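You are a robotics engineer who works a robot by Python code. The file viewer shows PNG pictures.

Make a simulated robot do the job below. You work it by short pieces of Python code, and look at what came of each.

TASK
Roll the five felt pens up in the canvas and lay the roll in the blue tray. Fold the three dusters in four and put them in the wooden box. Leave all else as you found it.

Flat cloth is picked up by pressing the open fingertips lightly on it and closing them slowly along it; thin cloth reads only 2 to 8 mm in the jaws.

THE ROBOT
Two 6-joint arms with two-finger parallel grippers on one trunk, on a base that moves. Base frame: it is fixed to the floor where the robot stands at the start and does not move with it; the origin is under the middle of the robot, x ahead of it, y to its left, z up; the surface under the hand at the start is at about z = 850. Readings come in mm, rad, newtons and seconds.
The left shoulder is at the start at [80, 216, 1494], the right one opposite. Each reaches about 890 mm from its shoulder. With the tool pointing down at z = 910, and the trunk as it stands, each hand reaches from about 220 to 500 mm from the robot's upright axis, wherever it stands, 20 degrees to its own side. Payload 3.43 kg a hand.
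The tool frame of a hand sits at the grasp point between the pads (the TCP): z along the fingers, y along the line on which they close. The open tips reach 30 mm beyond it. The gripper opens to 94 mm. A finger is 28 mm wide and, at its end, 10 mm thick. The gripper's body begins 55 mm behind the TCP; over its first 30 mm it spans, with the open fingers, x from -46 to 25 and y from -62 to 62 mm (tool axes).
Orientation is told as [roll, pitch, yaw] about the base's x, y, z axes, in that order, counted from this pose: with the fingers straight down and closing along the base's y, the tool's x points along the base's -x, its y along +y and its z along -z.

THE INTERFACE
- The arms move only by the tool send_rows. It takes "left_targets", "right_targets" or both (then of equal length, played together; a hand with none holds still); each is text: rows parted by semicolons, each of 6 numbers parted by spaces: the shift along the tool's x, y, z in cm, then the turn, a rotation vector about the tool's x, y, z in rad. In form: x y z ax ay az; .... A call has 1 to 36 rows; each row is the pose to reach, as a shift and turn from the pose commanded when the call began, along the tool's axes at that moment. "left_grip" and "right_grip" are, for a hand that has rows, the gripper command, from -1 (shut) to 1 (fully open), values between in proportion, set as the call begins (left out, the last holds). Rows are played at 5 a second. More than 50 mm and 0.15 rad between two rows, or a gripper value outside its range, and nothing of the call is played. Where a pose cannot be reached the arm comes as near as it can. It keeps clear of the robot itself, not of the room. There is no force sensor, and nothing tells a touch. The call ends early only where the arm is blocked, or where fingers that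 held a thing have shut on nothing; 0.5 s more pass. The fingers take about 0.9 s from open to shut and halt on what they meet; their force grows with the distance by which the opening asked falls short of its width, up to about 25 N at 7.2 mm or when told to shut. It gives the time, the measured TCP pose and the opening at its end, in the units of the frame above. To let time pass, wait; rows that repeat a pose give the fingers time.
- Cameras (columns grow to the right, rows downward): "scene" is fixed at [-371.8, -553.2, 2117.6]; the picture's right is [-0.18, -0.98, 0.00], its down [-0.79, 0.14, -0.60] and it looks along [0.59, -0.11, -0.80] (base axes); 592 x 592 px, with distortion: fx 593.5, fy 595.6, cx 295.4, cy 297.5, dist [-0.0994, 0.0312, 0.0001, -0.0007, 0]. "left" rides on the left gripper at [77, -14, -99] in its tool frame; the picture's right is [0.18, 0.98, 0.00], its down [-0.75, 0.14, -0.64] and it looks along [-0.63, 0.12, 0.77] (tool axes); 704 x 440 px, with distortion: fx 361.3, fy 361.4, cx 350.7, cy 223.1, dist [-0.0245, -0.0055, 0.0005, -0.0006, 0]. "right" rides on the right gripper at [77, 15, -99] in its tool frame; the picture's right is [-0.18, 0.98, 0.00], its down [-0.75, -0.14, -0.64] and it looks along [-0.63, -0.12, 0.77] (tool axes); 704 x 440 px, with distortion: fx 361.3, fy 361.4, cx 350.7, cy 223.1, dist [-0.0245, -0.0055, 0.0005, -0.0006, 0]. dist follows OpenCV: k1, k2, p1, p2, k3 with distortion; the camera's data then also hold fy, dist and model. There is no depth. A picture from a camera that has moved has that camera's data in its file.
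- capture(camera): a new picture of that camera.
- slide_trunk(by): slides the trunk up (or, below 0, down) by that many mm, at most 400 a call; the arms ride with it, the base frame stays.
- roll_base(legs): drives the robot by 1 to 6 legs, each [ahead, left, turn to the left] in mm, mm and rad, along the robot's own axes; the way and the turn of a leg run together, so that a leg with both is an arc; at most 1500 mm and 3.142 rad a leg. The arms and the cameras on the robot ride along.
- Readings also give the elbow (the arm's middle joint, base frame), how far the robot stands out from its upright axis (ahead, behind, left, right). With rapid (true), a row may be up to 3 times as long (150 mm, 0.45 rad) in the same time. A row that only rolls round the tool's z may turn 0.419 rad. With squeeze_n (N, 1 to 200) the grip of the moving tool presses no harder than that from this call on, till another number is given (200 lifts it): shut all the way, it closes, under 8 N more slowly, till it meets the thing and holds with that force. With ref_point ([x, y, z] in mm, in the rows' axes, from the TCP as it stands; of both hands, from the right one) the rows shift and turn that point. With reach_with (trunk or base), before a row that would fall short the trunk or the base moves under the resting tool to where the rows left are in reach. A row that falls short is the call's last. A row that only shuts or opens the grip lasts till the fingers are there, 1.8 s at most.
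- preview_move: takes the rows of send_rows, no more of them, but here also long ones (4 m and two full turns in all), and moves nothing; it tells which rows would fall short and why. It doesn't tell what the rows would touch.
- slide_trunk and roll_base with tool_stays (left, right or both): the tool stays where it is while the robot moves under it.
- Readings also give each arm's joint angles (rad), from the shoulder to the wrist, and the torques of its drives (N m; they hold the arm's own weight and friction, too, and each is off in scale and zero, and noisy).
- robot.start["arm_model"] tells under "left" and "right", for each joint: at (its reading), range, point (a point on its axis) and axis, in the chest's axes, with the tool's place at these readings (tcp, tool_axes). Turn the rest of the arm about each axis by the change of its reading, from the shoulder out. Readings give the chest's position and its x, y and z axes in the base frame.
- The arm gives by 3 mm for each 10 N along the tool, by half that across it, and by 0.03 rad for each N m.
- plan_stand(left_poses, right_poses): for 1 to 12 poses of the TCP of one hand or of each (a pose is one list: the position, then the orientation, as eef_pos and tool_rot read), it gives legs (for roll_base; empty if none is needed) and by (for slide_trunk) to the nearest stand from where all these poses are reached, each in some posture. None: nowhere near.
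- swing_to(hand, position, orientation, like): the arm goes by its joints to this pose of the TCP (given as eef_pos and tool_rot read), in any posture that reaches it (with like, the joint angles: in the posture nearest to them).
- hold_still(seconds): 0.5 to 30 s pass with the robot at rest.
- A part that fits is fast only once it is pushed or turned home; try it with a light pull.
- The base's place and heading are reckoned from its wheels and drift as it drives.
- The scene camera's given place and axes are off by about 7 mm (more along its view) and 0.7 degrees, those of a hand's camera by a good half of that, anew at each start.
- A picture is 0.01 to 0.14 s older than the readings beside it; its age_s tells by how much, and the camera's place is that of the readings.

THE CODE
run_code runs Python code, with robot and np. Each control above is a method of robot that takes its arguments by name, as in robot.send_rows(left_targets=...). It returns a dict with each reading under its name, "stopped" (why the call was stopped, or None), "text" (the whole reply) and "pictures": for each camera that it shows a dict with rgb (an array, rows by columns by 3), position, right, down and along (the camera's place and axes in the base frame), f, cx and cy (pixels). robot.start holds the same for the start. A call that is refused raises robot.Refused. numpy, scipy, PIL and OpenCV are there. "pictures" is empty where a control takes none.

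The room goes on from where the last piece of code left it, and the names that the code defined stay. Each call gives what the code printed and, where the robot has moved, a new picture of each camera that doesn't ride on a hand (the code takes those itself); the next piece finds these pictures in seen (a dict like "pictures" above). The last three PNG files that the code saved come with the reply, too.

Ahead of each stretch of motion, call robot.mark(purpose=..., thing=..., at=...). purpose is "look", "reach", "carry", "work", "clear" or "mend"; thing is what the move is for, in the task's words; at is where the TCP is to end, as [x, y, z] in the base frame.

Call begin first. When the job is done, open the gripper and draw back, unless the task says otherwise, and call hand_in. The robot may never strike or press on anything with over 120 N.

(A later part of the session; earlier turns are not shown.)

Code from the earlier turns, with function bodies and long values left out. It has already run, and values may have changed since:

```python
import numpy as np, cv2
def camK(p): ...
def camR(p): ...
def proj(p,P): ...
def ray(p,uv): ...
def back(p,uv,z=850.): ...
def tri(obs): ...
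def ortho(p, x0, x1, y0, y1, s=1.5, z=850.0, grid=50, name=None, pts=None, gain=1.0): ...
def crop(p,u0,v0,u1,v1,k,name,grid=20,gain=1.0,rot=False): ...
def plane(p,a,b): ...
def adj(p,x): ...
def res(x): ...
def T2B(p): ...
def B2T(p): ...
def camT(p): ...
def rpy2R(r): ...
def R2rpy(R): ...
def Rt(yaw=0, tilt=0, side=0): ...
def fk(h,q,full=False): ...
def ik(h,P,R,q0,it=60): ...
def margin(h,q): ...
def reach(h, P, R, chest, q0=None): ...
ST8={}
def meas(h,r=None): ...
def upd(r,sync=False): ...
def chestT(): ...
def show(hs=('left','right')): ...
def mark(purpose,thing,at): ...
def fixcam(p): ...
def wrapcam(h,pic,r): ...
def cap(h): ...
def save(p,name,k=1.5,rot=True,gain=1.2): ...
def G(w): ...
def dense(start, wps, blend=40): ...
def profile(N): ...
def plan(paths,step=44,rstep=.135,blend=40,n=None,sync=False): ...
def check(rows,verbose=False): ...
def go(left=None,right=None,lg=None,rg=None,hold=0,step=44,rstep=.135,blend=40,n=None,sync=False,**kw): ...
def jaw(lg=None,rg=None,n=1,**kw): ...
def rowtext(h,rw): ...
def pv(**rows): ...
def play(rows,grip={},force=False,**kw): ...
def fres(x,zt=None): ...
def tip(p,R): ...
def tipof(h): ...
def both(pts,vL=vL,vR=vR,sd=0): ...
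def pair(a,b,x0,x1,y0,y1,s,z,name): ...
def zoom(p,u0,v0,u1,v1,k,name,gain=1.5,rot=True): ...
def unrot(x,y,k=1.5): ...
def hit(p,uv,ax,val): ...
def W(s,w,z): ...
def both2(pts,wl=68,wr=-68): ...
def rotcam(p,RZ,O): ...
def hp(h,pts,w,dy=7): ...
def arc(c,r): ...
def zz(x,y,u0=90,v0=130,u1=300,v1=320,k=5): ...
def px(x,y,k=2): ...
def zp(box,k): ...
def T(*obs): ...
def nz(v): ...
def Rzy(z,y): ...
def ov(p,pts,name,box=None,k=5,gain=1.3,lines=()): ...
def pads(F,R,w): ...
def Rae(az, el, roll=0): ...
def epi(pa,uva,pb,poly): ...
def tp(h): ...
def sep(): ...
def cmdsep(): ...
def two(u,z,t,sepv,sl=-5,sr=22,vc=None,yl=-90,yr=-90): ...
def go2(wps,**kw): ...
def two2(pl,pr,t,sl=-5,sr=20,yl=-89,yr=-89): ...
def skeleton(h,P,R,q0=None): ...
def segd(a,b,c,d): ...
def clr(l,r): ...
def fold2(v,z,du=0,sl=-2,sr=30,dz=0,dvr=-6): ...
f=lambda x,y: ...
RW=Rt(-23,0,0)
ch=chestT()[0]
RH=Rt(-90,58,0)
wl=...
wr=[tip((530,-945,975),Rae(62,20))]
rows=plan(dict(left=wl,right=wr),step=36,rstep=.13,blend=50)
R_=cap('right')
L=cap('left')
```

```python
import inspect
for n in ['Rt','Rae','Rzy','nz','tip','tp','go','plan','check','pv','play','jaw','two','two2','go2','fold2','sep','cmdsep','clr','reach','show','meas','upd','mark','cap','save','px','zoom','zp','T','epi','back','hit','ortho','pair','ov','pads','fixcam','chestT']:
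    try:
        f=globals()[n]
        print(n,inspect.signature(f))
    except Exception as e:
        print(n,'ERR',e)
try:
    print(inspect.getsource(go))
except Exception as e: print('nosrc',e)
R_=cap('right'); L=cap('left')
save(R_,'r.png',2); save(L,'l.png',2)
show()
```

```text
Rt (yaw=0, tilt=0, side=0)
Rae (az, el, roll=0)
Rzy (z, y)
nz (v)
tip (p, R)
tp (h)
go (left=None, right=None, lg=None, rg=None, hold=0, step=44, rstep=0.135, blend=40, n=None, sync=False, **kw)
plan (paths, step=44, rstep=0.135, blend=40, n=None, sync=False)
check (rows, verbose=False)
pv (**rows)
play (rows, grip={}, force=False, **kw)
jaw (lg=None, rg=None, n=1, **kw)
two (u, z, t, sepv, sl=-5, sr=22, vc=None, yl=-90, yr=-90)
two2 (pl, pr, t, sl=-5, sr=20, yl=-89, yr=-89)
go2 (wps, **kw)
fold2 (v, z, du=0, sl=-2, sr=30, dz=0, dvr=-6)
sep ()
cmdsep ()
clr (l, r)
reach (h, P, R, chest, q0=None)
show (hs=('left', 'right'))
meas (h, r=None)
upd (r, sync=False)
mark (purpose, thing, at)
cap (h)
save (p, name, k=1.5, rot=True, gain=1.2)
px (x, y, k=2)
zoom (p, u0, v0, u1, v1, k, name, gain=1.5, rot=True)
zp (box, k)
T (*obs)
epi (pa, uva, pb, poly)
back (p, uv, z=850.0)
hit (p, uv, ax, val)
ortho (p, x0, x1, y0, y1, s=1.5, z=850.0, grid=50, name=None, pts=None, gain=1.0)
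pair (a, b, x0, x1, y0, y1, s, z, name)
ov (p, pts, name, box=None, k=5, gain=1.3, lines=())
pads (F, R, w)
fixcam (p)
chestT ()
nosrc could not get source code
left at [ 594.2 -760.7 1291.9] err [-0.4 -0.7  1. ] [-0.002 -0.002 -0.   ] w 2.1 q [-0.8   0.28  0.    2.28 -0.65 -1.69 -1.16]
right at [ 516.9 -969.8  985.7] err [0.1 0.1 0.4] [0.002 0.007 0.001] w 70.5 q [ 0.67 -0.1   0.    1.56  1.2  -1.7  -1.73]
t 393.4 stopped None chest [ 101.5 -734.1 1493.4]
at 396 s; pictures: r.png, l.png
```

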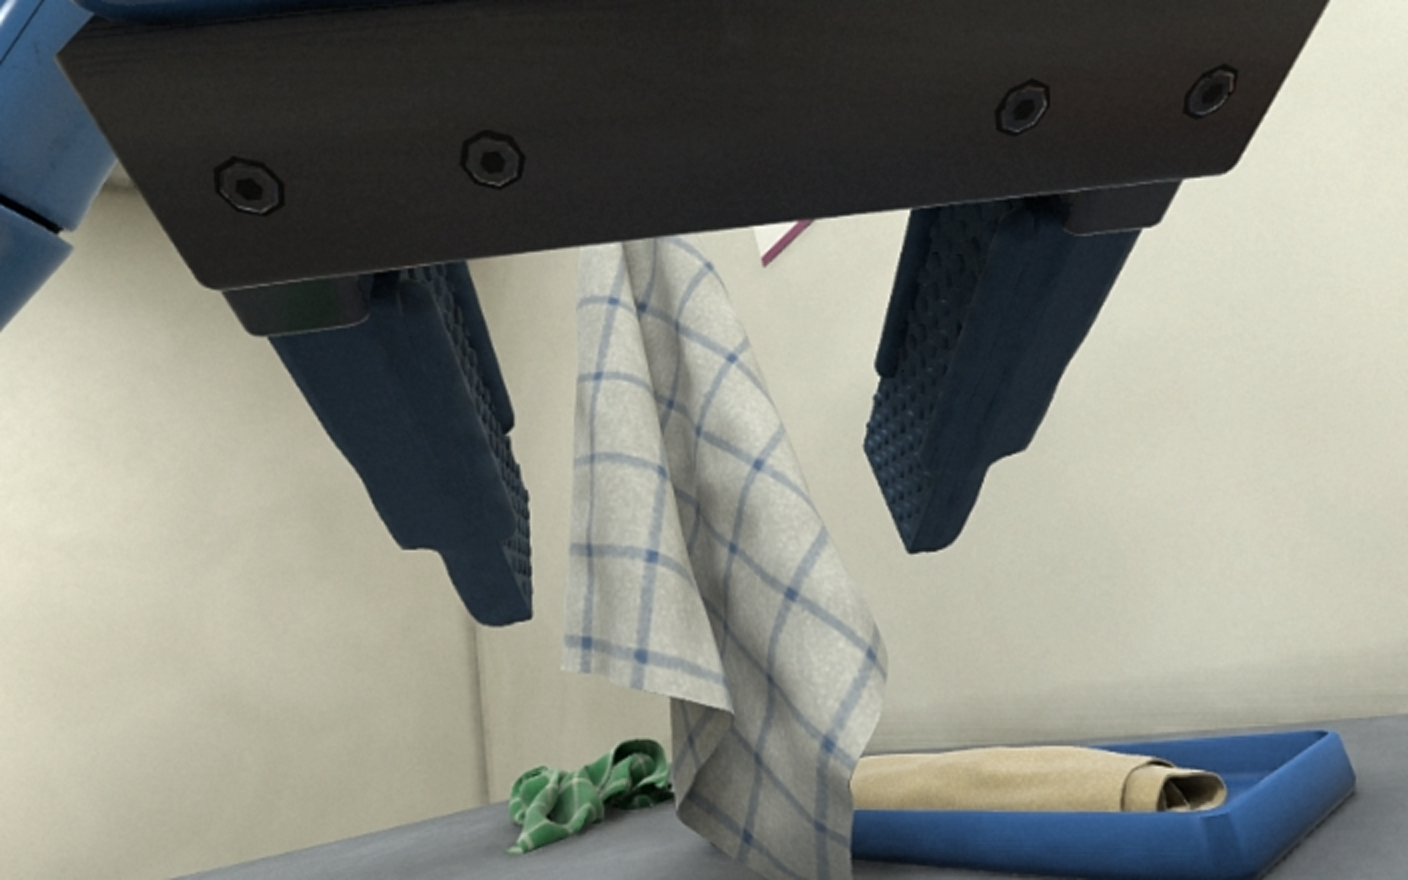

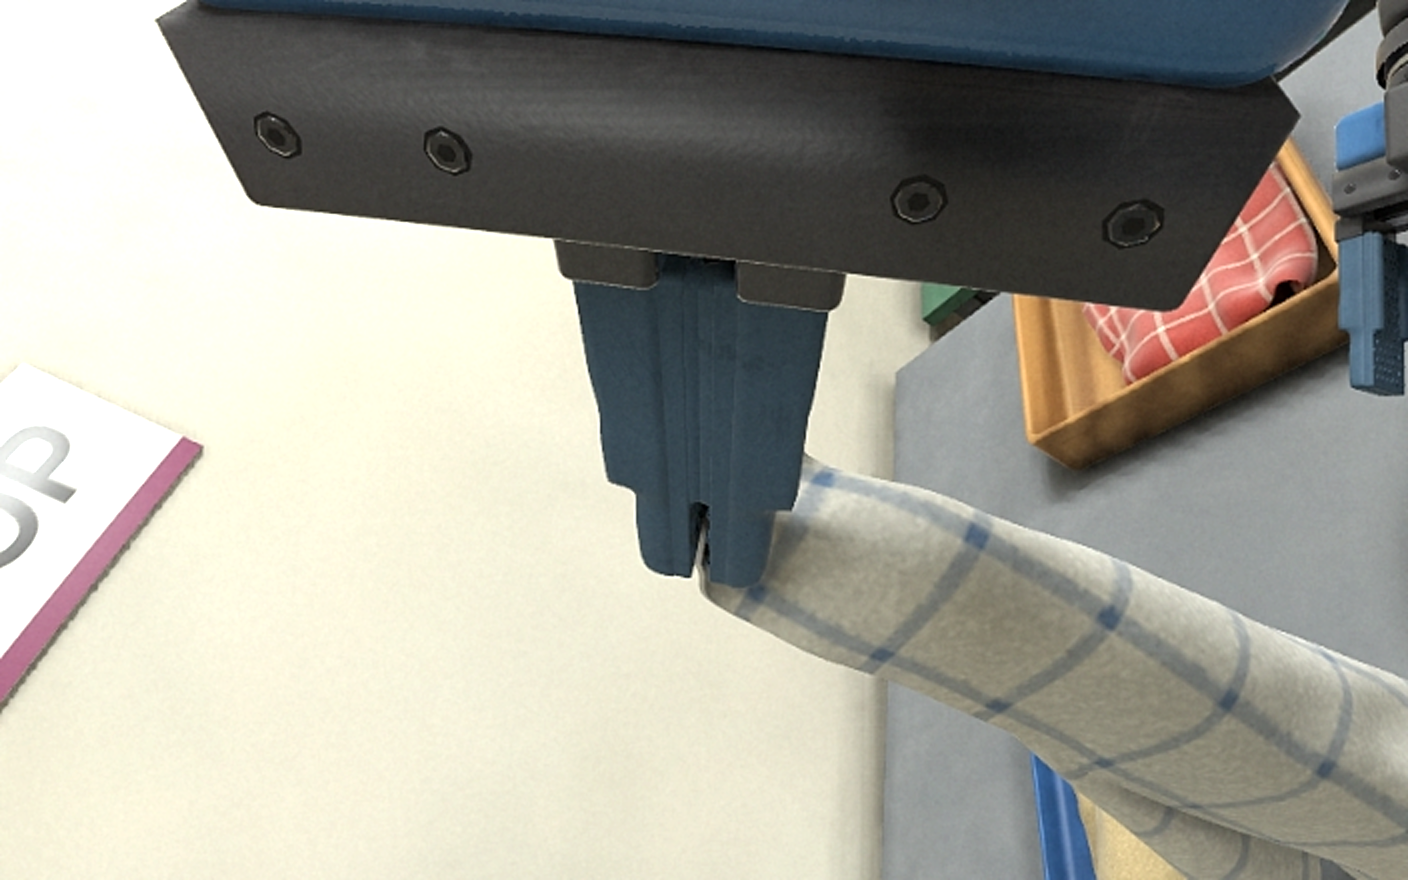

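```python
import dis
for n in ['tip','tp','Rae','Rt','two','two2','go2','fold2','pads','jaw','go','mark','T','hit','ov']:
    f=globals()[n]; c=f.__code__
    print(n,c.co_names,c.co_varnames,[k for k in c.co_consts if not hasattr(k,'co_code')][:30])
print(tip([530,-945,975],Rae(62,20)))
print(tp('right'),tp('left'))
print(two(655,1182,45,298))
print(type(R_),R_.keys())
```

```text
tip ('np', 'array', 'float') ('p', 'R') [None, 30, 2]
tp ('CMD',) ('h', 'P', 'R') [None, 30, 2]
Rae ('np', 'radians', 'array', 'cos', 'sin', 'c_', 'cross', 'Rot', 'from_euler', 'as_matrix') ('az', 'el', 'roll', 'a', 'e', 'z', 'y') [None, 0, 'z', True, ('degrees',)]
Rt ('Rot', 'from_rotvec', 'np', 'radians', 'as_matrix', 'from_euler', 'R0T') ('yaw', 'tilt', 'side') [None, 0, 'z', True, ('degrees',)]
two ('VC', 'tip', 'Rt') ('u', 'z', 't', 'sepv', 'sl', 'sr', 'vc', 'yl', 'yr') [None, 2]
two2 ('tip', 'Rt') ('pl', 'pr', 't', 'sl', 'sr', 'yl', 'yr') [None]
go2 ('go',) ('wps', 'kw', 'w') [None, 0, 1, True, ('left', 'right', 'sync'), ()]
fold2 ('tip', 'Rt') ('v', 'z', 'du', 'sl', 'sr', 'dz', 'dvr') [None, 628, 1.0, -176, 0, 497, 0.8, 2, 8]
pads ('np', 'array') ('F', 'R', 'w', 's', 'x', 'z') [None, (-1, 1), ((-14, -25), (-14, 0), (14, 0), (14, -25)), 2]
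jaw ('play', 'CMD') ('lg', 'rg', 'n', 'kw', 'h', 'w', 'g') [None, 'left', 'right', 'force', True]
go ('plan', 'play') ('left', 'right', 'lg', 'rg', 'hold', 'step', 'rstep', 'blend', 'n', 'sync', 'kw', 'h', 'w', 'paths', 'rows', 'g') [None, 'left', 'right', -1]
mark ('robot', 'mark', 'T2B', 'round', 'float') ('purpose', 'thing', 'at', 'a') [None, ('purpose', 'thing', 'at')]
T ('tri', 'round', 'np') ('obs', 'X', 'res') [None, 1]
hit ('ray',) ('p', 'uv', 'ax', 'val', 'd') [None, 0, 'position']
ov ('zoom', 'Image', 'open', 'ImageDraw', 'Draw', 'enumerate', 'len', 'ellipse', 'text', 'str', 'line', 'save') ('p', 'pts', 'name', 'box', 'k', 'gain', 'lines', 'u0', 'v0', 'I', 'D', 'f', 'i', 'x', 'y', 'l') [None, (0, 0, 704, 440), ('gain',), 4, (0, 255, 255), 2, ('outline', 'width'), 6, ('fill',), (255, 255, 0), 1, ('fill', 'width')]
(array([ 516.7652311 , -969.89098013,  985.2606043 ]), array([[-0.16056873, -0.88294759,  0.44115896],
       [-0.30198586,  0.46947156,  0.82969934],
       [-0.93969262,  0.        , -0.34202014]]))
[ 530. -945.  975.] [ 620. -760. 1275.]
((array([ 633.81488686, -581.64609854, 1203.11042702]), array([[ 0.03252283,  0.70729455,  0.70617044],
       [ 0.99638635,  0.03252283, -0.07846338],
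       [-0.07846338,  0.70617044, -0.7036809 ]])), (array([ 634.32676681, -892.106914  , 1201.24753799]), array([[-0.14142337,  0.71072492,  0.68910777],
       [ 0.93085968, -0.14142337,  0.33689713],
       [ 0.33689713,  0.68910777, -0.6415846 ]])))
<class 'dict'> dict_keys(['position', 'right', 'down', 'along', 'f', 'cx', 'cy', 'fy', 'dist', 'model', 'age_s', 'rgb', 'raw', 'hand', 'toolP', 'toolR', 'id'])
at 396 s; pictures: none, as the robot has not moved
```

```python
box=(400,80,450,130)
a=px(520,760); b=px(900,240)
print(a,b)
box=(int(b[0]),int(a[1]),int(a[0]),int(b[1]))
print(box)
zoom(R_,*box,4,'z.png',gain=1.3)
```

```text
(443.25, 59.25) (253.25, 319.25)
(253, 59, 443, 319)
at 396 s; pictures: z.png
```

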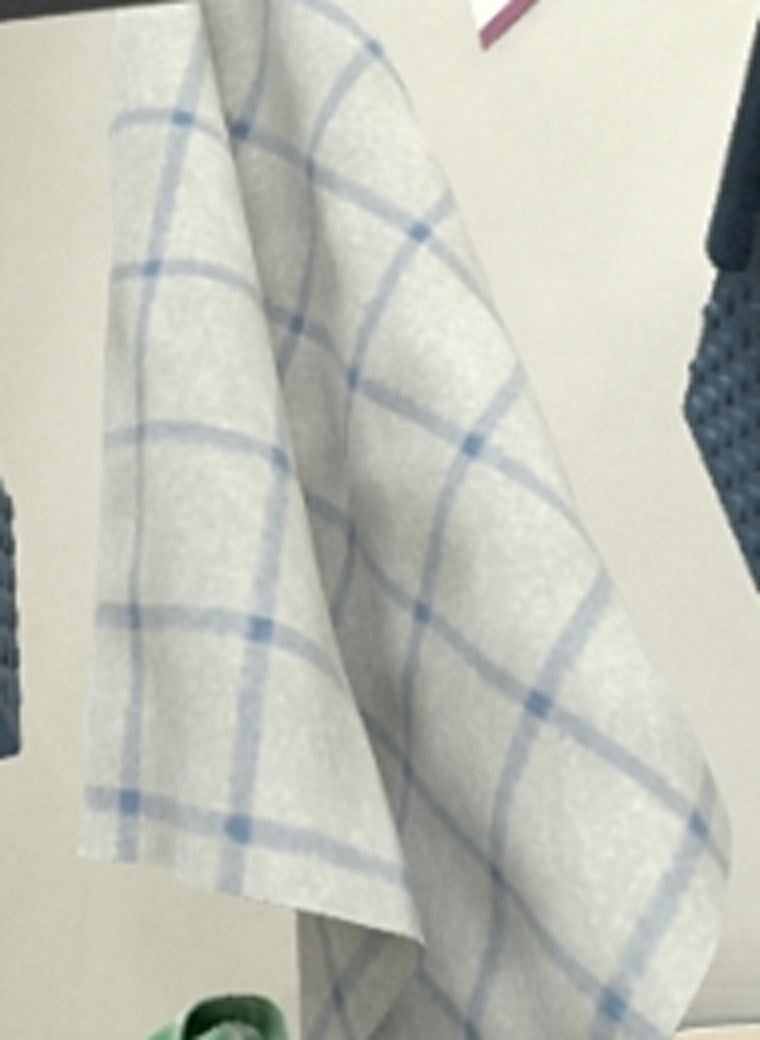

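```python
Z=zp(box,4)
pts=[(181,118),(152,268),(140,430),(135,614),(129,801)]
C=R_['position']
print(C)
rays=[nz(ray(R_,Z(*p))) for p in pts]
# assume vertical line at horizontal range r
for r in (250,280,300,320,340):
    X=[C+d*r/np.hypot(d[0],d[1]) for d in rays]
    print(r,[round(float(np.linalg.norm(X[i]-X[i+1])),1) for i in range(4)],X[0].round(),X[-1].round())
    d=nz(ray(R_,Z(78,856))); print('  corner',(C+d*r/np.hypot(d[0],d[1])).round())
    d=nz(ray(R_,Z(238,828))); Y=C+d*r/np.hypot(d[0],d[1]); print('  x2',Y.round(),np.linalg.norm(Y-X[-1]).round(1))
    d=nz(ray(R_,Z(259,629))); Y2=C+d*r/np.hypot(d[0],d[1]); print('  x3',Y2.round(),np.linalg.norm(Y2-Y).round(1))
```

```text
[  448.75787538 -1063.85422417   944.59984393]
Traceback (most recent call last):
  File "code170", line 8, in <module>
    X=[C+d*r/np.hypot(d[0],d[1]) for d in rays]
                           ~^^^
IndexError: index 1 is out of bounds for axis 0 with size 1
at 396 s; pictures: none, as the robot has not moved
```

```python
def rd(p,uv): return nz(np.asarray(ray(p,uv)).reshape(-1))
rays=[rd(R_,Z(*p)) for p in pts]
for r in (250,280,300,320,340):
    X=[C+d*r/np.hypot(d[0],d[1]) for d in rays]
    print(r,[round(float(np.linalg.norm(X[i]-X[i+1])),1) for i in range(4)],X[0].round(),X[-1].round())
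    d=rd(R_,Z(78,856)); print('  corner',(C+d*r/np.hypot(d[0],d[1])).round())
    d=rd(R_,Z(238,828)); Y=C+d*r/np.hypot(d[0],d[1]); print('  x2',Y.round(),np.linalg.norm(Y-X[-1]).round(1))
    d=rd(R_,Z(259,629)); Y2=C+d*r/np.hypot(d[0],d[1]); print('  x3',Y2.round(),np.linalg.norm(Y2-Y).round(1))
    d=rd(R_,Z(424,946)); Y3=C+d*r/np.hypot(d[0],d[1]); print('  x4',Y3.round())
```

```text
250 [32.5, 32.1, 33.4, 31.2] [ 571. -846. 1091.] [ 548. -834.  965.]
  corner [ 540. -831.  957.]
  x2 [ 564. -842.  957.] 18.5
  x3 [ 571. -846.  990.] 33.2
  x4 [ 587. -855.  934.]
280 [36.4, 35.9, 37.4, 34.9] [ 586. -820. 1109.] [ 560. -807.  967.]
  corner [ 551. -803.  959.]
  x2 [ 577. -815.  959.] 20.8
  x3 [ 586. -820.  995.] 37.1
  x4 [ 603. -830.  933.]
300 [39.1, 38.5, 40.1, 37.4] [ 596. -802. 1120.] [ 568. -789.  969.]
  corner [ 558. -784.  960.]
  x2 [ 587. -797.  960.] 22.2
  x3 [ 596. -802.  998.] 39.8
  x4 [ 614. -814.  932.]
320 [41.7, 41.1, 42.8, 39.9] [ 606. -785. 1132.] [ 576. -770.  970.]
  corner [ 565. -766.  961.]
  x2 [ 596. -780.  961.] 23.7
  x3 [ 605. -785. 1002.] 42.5
  x4 [ 625. -797.  931.]
340 [44.3, 43.6, 45.5, 42.4] [ 615. -767. 1144.] [ 584. -752.  972.]
  corner [ 572. -747.  962.]
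  x2 [ 605. -762.  962.] 25.2
  x3 [ 615. -767. 1006.] 45.1
  x4 [ 636. -780.  930.]
at 396 s; pictures: none, as the robot has not moved
```

```python
R1=R_
w=tip([478,-862,978],Rae(40,22))
rows=plan({'right':[w]})
print(check(rows))
mark('reach','white duster, second corner',w[0])
try:
    r=go(right=[w],rg=60)
except Exception as e: print('ERR',e)
show()
R2=cap('right'); save(R2,'r.png',2)
```

```text
True
ERR right hand would fall short: row 2, 3, 4, 5 (row 2: the arm would meet the robot's body; short by 7.0 mm and 0.017 rad; no clear posture reaches the last pose from here; it does with the base -100.0 mm ahead and 0.0 to the left; it does with the tool turned by [-0.087, -0.052, -0.244] rad about the base axes; with reach_with the robot looks for a place from which the rows are in reach)
left at [ 594.2 -760.7 1291.9] err [-0.4 -0.7  1. ] [-0.002 -0.002 -0.   ] w 2.1 q [-0.8   0.28  0.    2.28 -0.65 -1.69 -1.16]
right at [ 516.9 -969.8  985.7] err [0.1 0.1 0.4] [0.002 0.007 0.001] w 70.5 q [ 0.67 -0.1   0.    1.56  1.2  -1.7  -1.73]
t 393.4 stopped None chest [ 101.5 -734.1 1493.4]
at 396 s; pictures: scene, r.png
```

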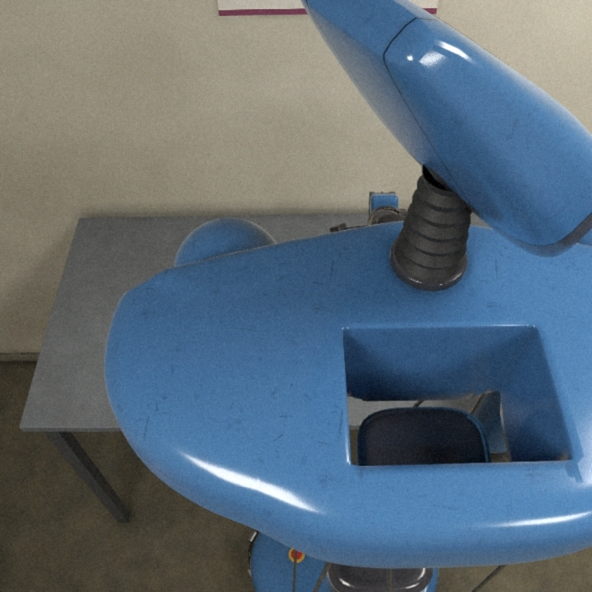

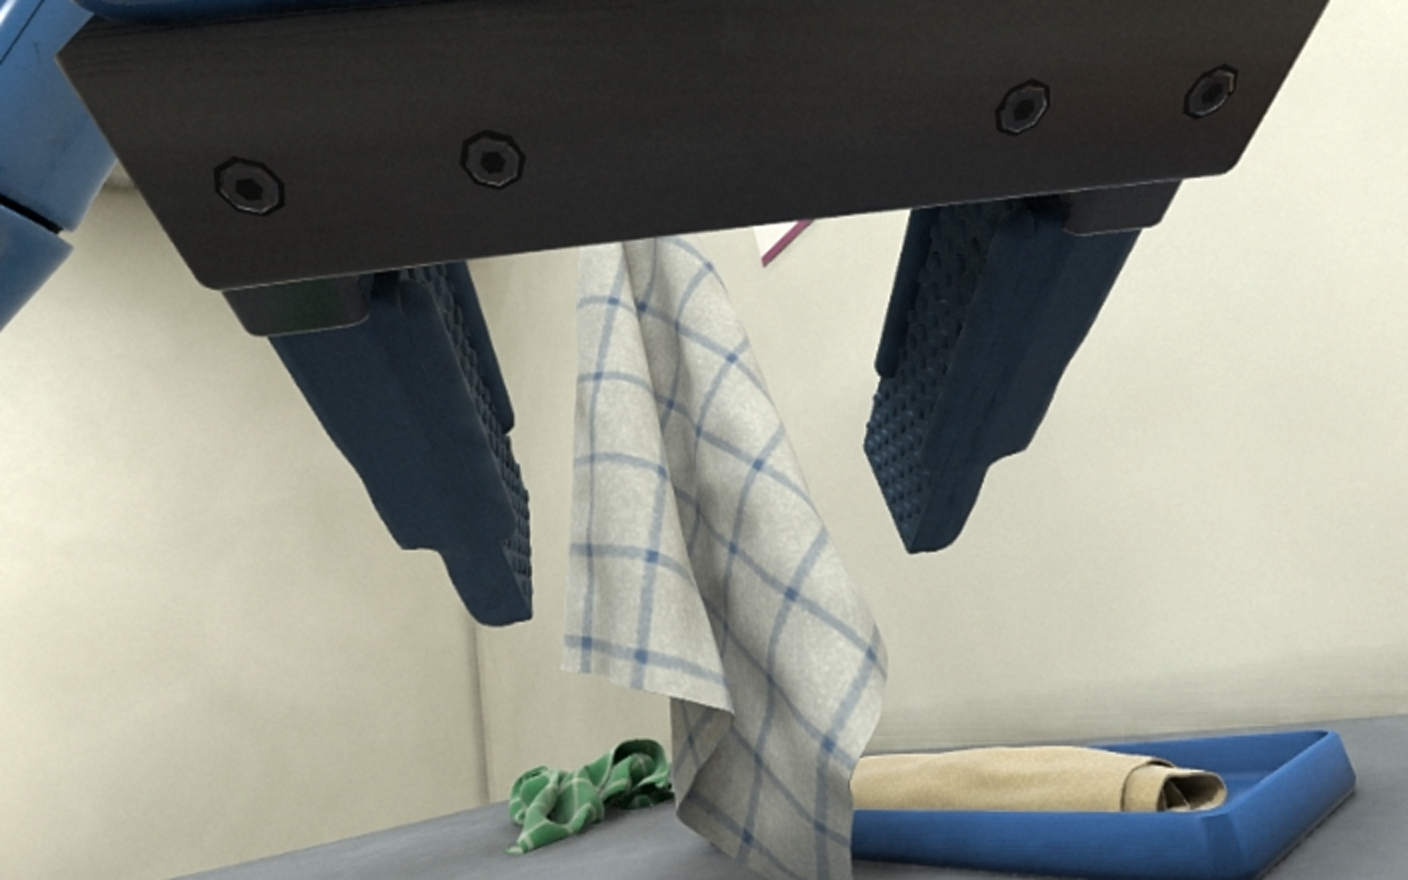

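```python
def tryp(h,wl):
    rows=plan({h:wl},step=140,rstep=0.4)
    try:
        r=pv(**rows) if False else None
    except Exception as e: pass
    return rows
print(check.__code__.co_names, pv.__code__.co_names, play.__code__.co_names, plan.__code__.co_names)
rows=plan({'right':[tip([520,-860,975],Rae(52,24))]})
print(type(rows), {k:(type(v),len(v)) for k,v in rows.items()})
dis.dis(play)
```

```text
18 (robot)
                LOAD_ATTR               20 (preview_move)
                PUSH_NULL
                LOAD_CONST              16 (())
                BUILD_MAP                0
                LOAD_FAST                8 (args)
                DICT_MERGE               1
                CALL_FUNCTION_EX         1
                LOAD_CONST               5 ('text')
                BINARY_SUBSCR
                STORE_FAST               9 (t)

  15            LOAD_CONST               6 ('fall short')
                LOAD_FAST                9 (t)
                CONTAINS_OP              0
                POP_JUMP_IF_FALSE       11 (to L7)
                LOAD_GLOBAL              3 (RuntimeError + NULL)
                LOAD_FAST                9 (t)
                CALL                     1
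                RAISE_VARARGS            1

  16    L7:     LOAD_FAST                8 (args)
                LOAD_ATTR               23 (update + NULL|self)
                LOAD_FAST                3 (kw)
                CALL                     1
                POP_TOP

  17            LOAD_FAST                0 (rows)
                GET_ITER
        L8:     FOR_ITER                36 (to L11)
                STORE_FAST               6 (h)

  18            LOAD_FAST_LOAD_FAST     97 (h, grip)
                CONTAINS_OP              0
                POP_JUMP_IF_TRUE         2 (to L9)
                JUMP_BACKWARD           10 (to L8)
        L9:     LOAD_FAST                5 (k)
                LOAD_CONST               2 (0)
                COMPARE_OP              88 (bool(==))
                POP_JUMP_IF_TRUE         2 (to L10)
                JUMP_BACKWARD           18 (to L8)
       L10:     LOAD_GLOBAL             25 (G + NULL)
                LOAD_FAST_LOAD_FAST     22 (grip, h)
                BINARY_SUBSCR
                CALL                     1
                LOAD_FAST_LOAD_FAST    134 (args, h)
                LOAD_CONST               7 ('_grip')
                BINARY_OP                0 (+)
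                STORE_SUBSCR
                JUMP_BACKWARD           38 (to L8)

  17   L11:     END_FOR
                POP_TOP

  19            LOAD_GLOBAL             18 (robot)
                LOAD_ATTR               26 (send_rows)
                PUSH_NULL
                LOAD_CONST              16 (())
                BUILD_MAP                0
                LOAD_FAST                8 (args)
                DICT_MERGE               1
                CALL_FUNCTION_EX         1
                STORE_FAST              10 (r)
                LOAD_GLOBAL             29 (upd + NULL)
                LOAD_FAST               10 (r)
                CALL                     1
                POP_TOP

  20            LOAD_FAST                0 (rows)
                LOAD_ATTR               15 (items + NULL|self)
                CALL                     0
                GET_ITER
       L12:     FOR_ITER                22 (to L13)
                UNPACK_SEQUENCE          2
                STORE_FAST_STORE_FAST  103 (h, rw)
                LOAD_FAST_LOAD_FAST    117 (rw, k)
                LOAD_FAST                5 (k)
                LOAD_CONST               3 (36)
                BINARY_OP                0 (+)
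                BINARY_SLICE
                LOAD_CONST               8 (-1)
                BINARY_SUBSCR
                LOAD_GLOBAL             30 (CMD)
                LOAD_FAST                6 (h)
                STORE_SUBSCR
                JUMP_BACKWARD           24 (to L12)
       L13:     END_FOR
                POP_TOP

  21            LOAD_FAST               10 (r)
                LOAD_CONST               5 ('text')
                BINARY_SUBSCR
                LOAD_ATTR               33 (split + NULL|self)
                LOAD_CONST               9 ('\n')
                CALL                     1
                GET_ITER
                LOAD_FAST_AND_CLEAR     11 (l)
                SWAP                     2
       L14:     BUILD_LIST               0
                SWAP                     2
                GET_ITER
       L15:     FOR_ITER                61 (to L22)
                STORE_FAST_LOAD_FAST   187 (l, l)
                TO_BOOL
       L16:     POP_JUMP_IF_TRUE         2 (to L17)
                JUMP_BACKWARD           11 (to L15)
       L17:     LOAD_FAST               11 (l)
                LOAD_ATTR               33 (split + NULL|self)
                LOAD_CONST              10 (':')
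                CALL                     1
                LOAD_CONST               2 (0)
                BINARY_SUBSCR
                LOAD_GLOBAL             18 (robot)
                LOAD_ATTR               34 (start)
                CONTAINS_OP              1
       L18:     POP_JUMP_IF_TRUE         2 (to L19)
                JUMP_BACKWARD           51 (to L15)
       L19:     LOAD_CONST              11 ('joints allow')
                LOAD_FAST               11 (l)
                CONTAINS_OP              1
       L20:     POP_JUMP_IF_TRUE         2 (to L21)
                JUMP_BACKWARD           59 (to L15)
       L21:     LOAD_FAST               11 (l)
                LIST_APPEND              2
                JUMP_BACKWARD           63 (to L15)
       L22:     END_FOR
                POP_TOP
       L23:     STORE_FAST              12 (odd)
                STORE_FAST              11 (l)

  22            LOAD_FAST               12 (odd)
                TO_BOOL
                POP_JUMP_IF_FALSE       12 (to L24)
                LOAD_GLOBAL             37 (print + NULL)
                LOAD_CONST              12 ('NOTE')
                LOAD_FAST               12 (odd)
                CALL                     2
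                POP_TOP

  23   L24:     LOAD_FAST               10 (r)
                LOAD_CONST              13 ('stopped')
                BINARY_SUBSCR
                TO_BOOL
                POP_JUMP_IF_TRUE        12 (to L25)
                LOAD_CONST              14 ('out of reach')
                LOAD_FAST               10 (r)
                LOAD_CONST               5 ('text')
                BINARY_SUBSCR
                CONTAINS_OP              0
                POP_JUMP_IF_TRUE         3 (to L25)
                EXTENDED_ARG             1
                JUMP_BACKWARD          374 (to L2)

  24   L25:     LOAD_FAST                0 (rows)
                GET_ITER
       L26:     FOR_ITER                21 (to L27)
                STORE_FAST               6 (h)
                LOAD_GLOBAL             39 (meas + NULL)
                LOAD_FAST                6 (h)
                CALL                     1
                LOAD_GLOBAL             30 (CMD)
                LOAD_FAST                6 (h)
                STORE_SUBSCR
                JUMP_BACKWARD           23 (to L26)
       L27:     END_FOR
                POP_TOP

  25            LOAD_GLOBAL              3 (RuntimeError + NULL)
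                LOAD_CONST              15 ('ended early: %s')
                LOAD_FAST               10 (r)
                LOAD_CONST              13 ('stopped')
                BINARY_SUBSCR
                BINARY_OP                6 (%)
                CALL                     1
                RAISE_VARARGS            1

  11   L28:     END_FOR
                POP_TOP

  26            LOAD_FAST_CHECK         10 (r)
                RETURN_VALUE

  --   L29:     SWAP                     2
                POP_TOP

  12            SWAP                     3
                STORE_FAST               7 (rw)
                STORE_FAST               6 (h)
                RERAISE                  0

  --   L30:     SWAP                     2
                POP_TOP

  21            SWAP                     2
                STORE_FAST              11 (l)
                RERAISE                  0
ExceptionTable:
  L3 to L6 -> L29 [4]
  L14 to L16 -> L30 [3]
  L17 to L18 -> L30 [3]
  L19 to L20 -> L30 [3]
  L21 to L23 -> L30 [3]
at 396 s; pictures: none, as the robot has not moved
```

```python
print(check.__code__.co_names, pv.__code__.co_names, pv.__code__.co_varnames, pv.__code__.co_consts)
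def ok(paths,**kw):
    rows=plan(paths,**kw)
    try:
        return check(rows), pv(**rows)
    except Exception as e:
        return 'ERR',e
for P,az,el in [((520,-860,975),52,24),((540,-840,975),45,26),((575,-770,975),40,26),((575,-770,975),30,30),((575,-770,975),20,35),((575,-770,975),10,45)]:
    print(P,az,el,ok({'right':[tip(P,Rae(az,el))]}))
```

```text
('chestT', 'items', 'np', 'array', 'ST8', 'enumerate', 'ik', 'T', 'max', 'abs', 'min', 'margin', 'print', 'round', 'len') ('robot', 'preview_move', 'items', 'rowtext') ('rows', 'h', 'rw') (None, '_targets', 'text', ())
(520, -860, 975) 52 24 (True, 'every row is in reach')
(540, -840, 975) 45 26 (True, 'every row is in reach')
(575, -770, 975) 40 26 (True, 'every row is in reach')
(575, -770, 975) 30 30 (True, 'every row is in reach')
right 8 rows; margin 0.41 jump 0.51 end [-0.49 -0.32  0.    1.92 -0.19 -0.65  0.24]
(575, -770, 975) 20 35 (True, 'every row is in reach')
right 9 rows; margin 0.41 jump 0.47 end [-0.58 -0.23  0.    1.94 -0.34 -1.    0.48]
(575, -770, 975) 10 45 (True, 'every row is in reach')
at 396 s; pictures: scene
```

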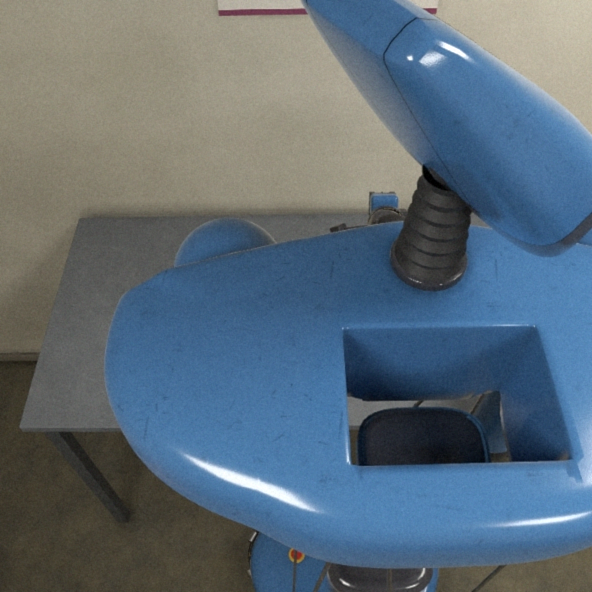

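```python
w=tip([527,-835,978],Rae(40,26))
print(ok({'right':[w]}))
mark('reach','white duster, second corner',w[0])
try:
    r=go(right=[w],rg=60)
except Exception as e: print('ERR',e)
show()
R2=cap('right'); save(R2,'r.png',2)
```

```text
(True, 'every row is in reach')
left at [ 594.1 -760.3 1291.6] err [-0.4 -0.3  0.7] [-0.003  0.    -0.   ] w 2.1 q [-0.79  0.28  0.    2.28 -0.65 -1.68 -1.16]
right at [ 505.7 -852.3  992.4] err [-0.6  0.   1.2] [0.003 0.006 0.002] w 59.5 q [ 0.12 -0.46  0.    1.93  1.05 -0.86 -1.29]
t 397.8 stopped None chest [ 101.4 -734.1 1493.4]
at 398 s; pictures: scene, r.png
```

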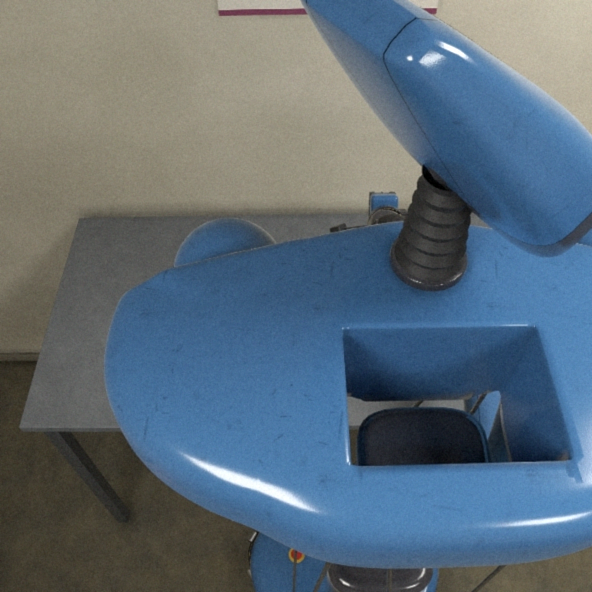

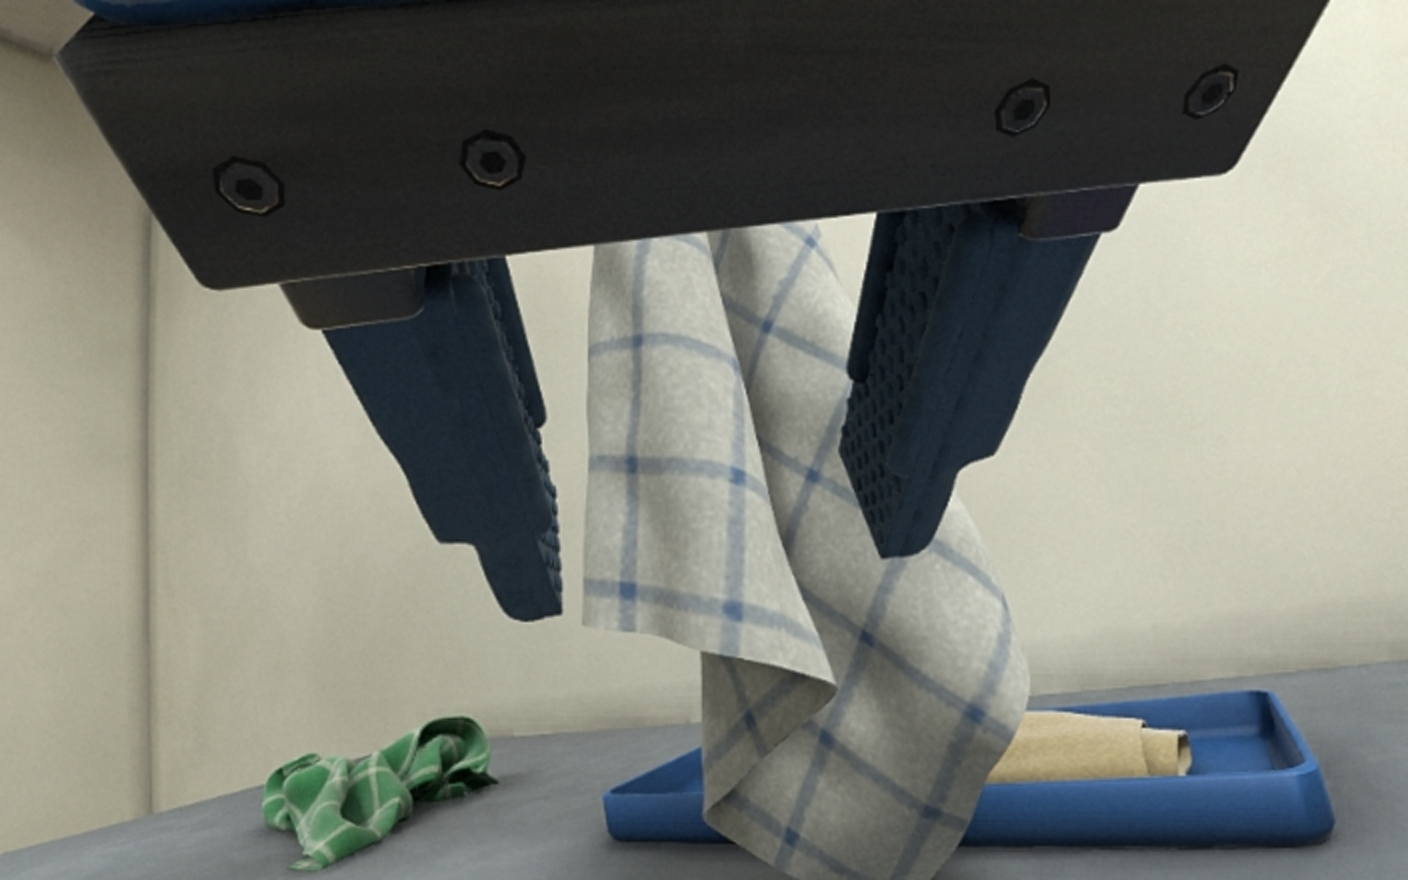

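```python
pr=[((78,856),(583,624)),((129,801),(628,592)),((238,828),(733,610)),((135,614),(632,464)),((259,629),(737,477)),((140,430),(640,341)),((424,946),(837,686)),((540,703),(866,638)),((699,824),(975,713))]
for a,b in pr:
    print(a,b,T((R1,Z(*a)),(R2,px(*b))))
```

```text
(78, 856) (583, 624) (array([ 570.9, -751.5,  962.6]), array([0.7, 0.7]))
(129, 801) (628, 592) (array([ 578.2, -765.4,  970.7]), array([0.1, 0.1]))
(238, 828) (733, 610) (array([ 586.8, -796.9,  960. ]), array([0.1, 0.1]))
(135, 614) (632, 464) (array([ 582.6, -770.9, 1010.3]), array([0.1, 0.1]))
(259, 629) (737, 477) (array([ 596.5, -800.5,  999.2]), array([0.3, 0.3]))
(140, 430) (640, 341) (array([ 585.6, -779.6, 1050.5]), array([0., 0.]))
(424, 946) (837, 686) (array([ 616.6, -810.3,  931.7]), array([0., 0.]))
(540, 703) (866, 638) (array([ 645.3, -816.9,  958.5]), array([17.1, 17.1]))
(699, 824) (975, 713) (array([ 656. , -843.6,  929.3]), array([16.3, 16.3]))
at 398 s; pictures: none, as the robot has not moved
```

```python
w=tip([622,-755,1300],Rt(-12,58,0))
print(ok({'left':[w]}))
mark('work','white duster, turn its corner to the other hand',w[0])
try:
    r=go(left=[w],rstep=0.11)
    r=robot.hold_still(seconds=1.0); upd(r)
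except Exception as e: print('ERR',e)
show()
R3=cap('right'); save(R3,'r.png',2); L=cap('left'); save(L,'l.png',2)
```

```text
(True, 'every row is in reach')
left at [ 595.6 -755.1 1316.4] err [-1.  -0.1  0.5] [-0.002 -0.002 -0.002] w 2.1 q [-0.78  0.33  0.    2.31 -0.64 -1.75  0.14]
right at [ 506.  -852.5  992.1] err [-0.3 -0.1  0.9] [0.003 0.005 0.004] w 59.5 q [ 0.13 -0.46  0.    1.93  1.05 -0.86 -1.29]
t 402.4 stopped None chest [ 101.7 -734.1 1493.4]
at 403 s; pictures: scene, r.png, l.png
```

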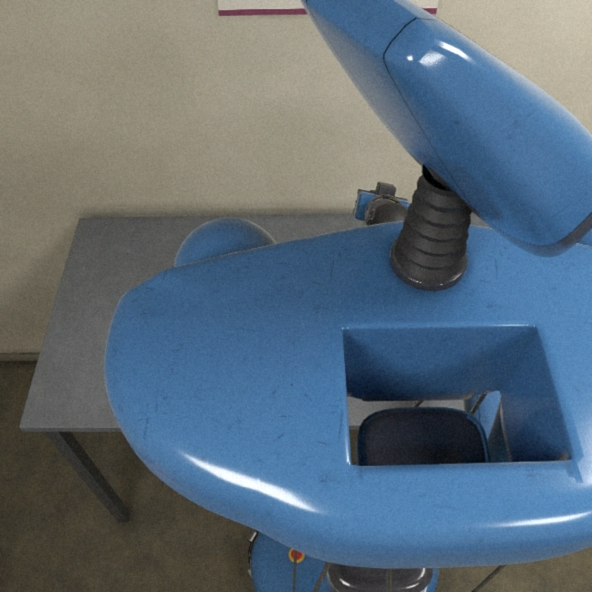

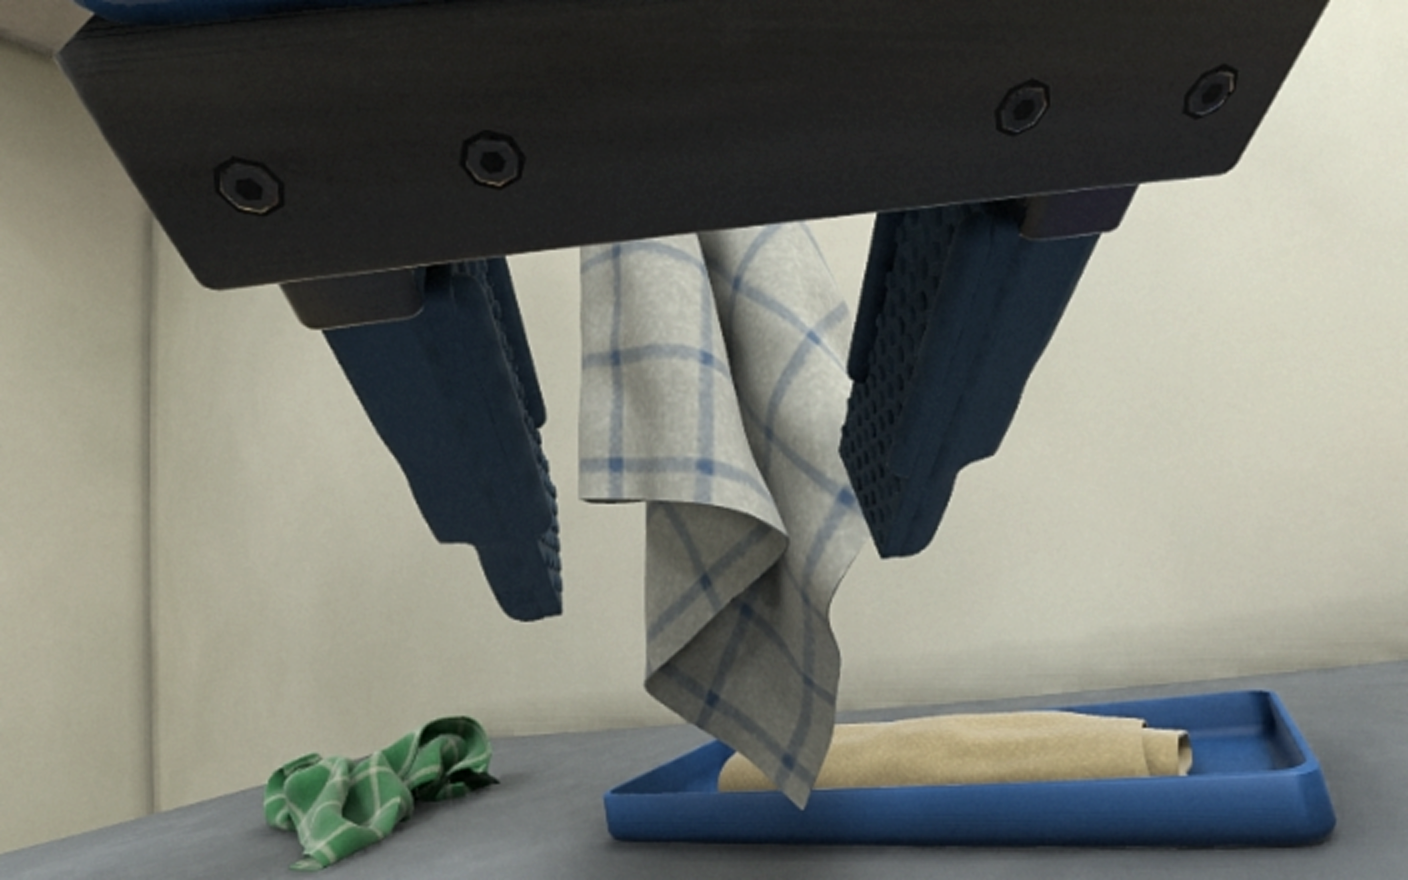

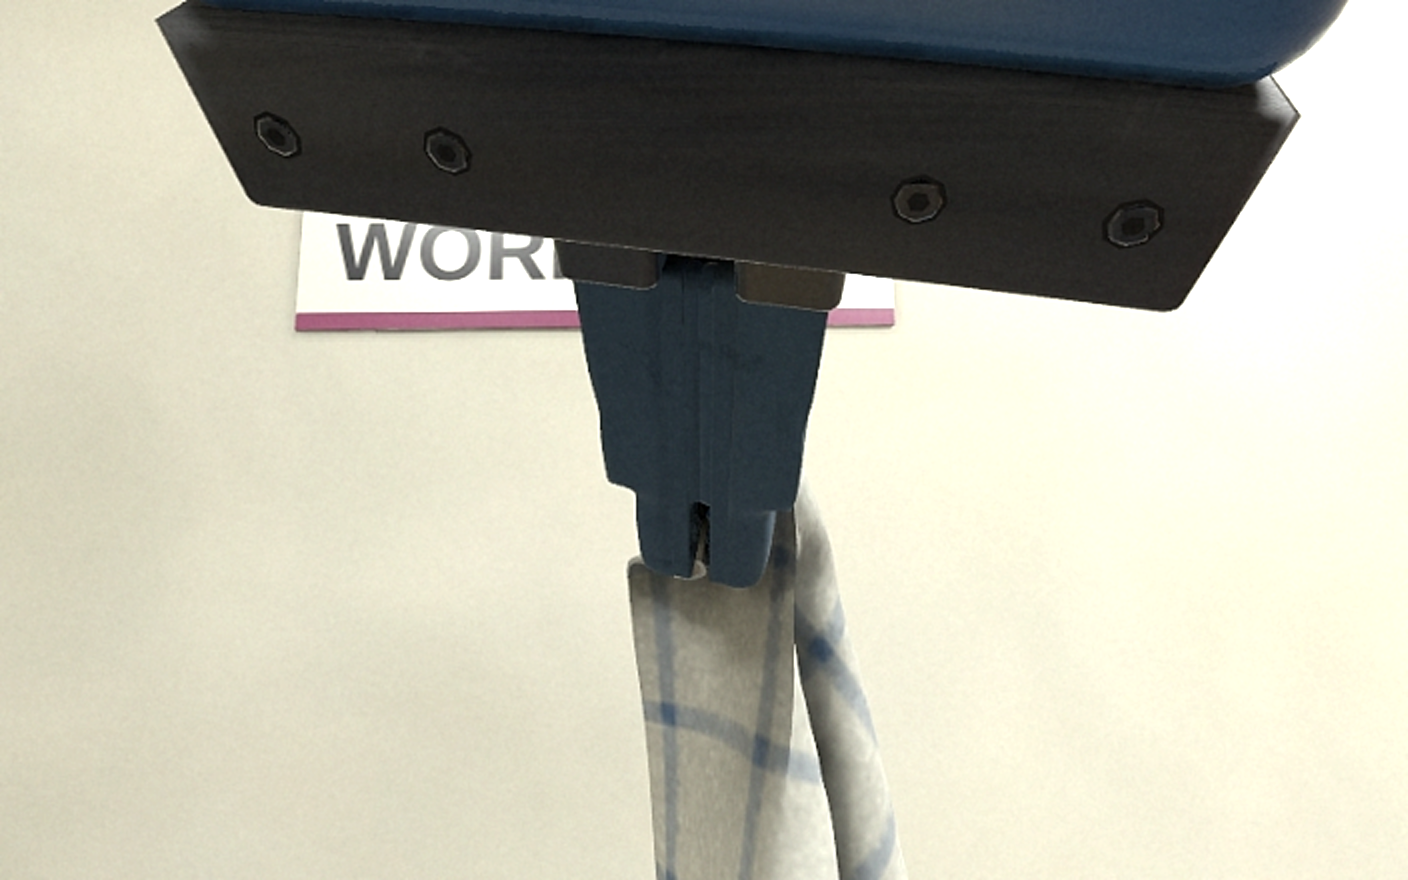

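```python
def bx(x0,y0,x1,y1,k=2):
    a=px(x0,y1,k); b=px(x1,y0,k)
    return (int(b[0]),int(a[1]),int(a[0]),int(b[1]))
ims=[cap('right') for i in range(4)]
Rm=dict(ims[-1]); Rm['rgb']=np.mean([i['rgb'] for i in ims],0).astype(np.uint8)
box=bx(540,380,900,830)
zoom(Rm,*box,5,'z.png',gain=1.4)
box2=bx(560,420,720,540)
zoom(Rm,*box2,12,'z2.png',gain=1.4)
print(box,box2,Rm['position'])
```

```text
(253, 24, 433, 249) (343, 169, 423, 229) [ 405.20753352 -916.86652718  963.23779678]
at 403 s; pictures: z.png, z2.png
```

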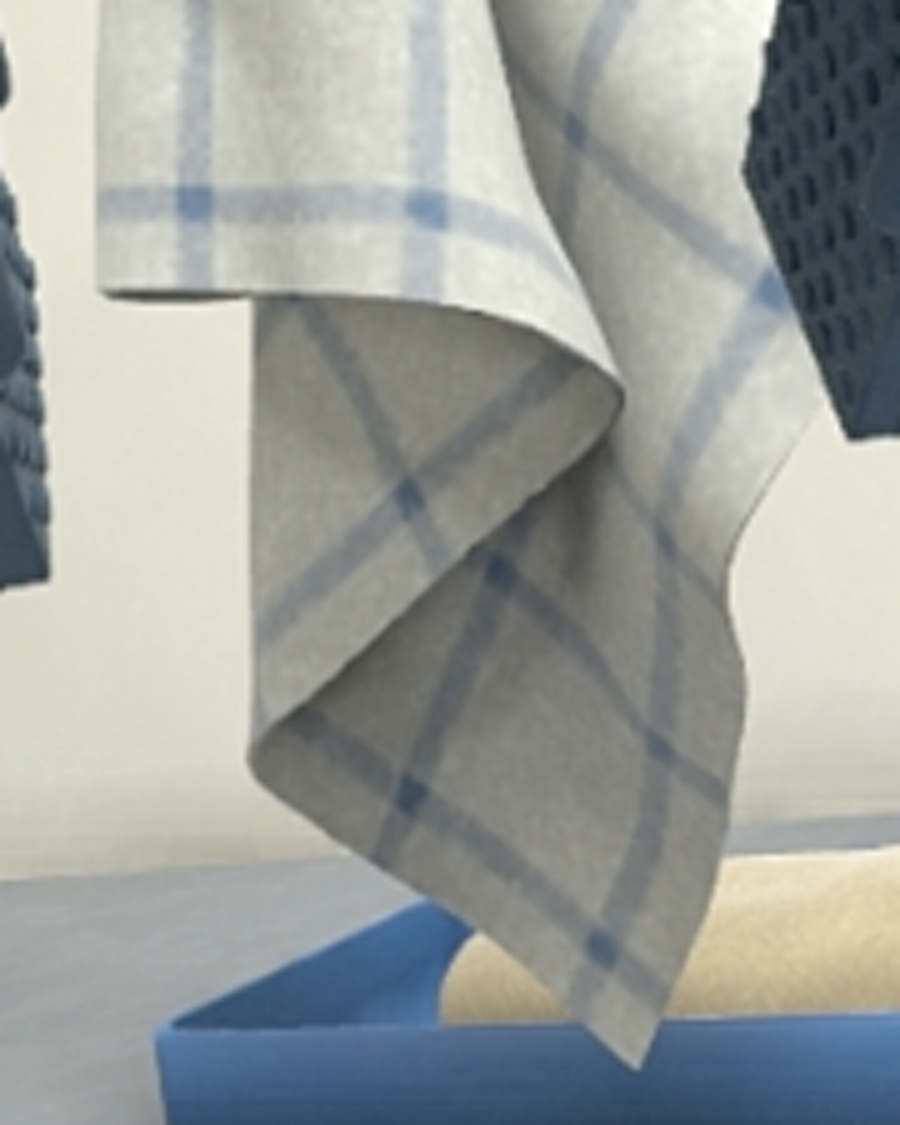

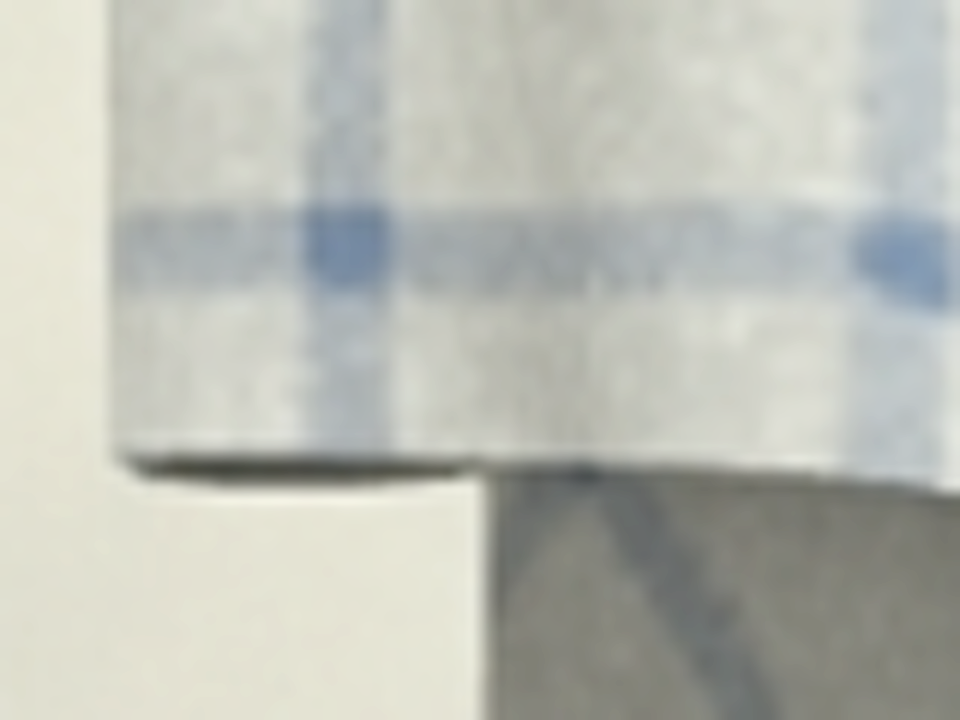

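```python
am=robot.start['arm_model']['left']
try:
    print([j['range'] for j in am['joints']])
except Exception as e:
    print(am.keys() if hasattr(am,'keys') else am)
w=tip([622,-755,1300],Rt(80,58,0))
print(ok({'left':[w]}))
mark('work','white duster, turn its corner to the other hand',w[0])
try:
    r=go(left=[w],rstep=0.12)
    r=robot.hold_still(seconds=1.0); upd(r)
except Exception as e: print('ERR',e)
show()
R4=cap('right'); save(R4,'r.png',2); L=cap('left'); save(L,'l.png',2)
```

```text
dict_keys(['at', 'range', 'point', 'axis', 'slides', 'tcp', 'tool_axes'])
(True, 'every row is in reach')
left at [ 596.2 -755.2 1316.3] err [-0.3 -0.2  0.4] [ 0.002  0.    -0.001] w 2.1 q [-0.78  0.34  0.    2.31 -0.65 -1.75  1.74]
right at [ 506.  -852.5  992.1] err [-0.3 -0.1  0.9] [0.003 0.005 0.004] w 59.5 q [ 0.13 -0.46  0.    1.93  1.05 -0.86 -1.29]
t 407.8 stopped None chest [ 101.7 -734.1 1493.4]
at 410 s; pictures: scene, r.png, l.png
```

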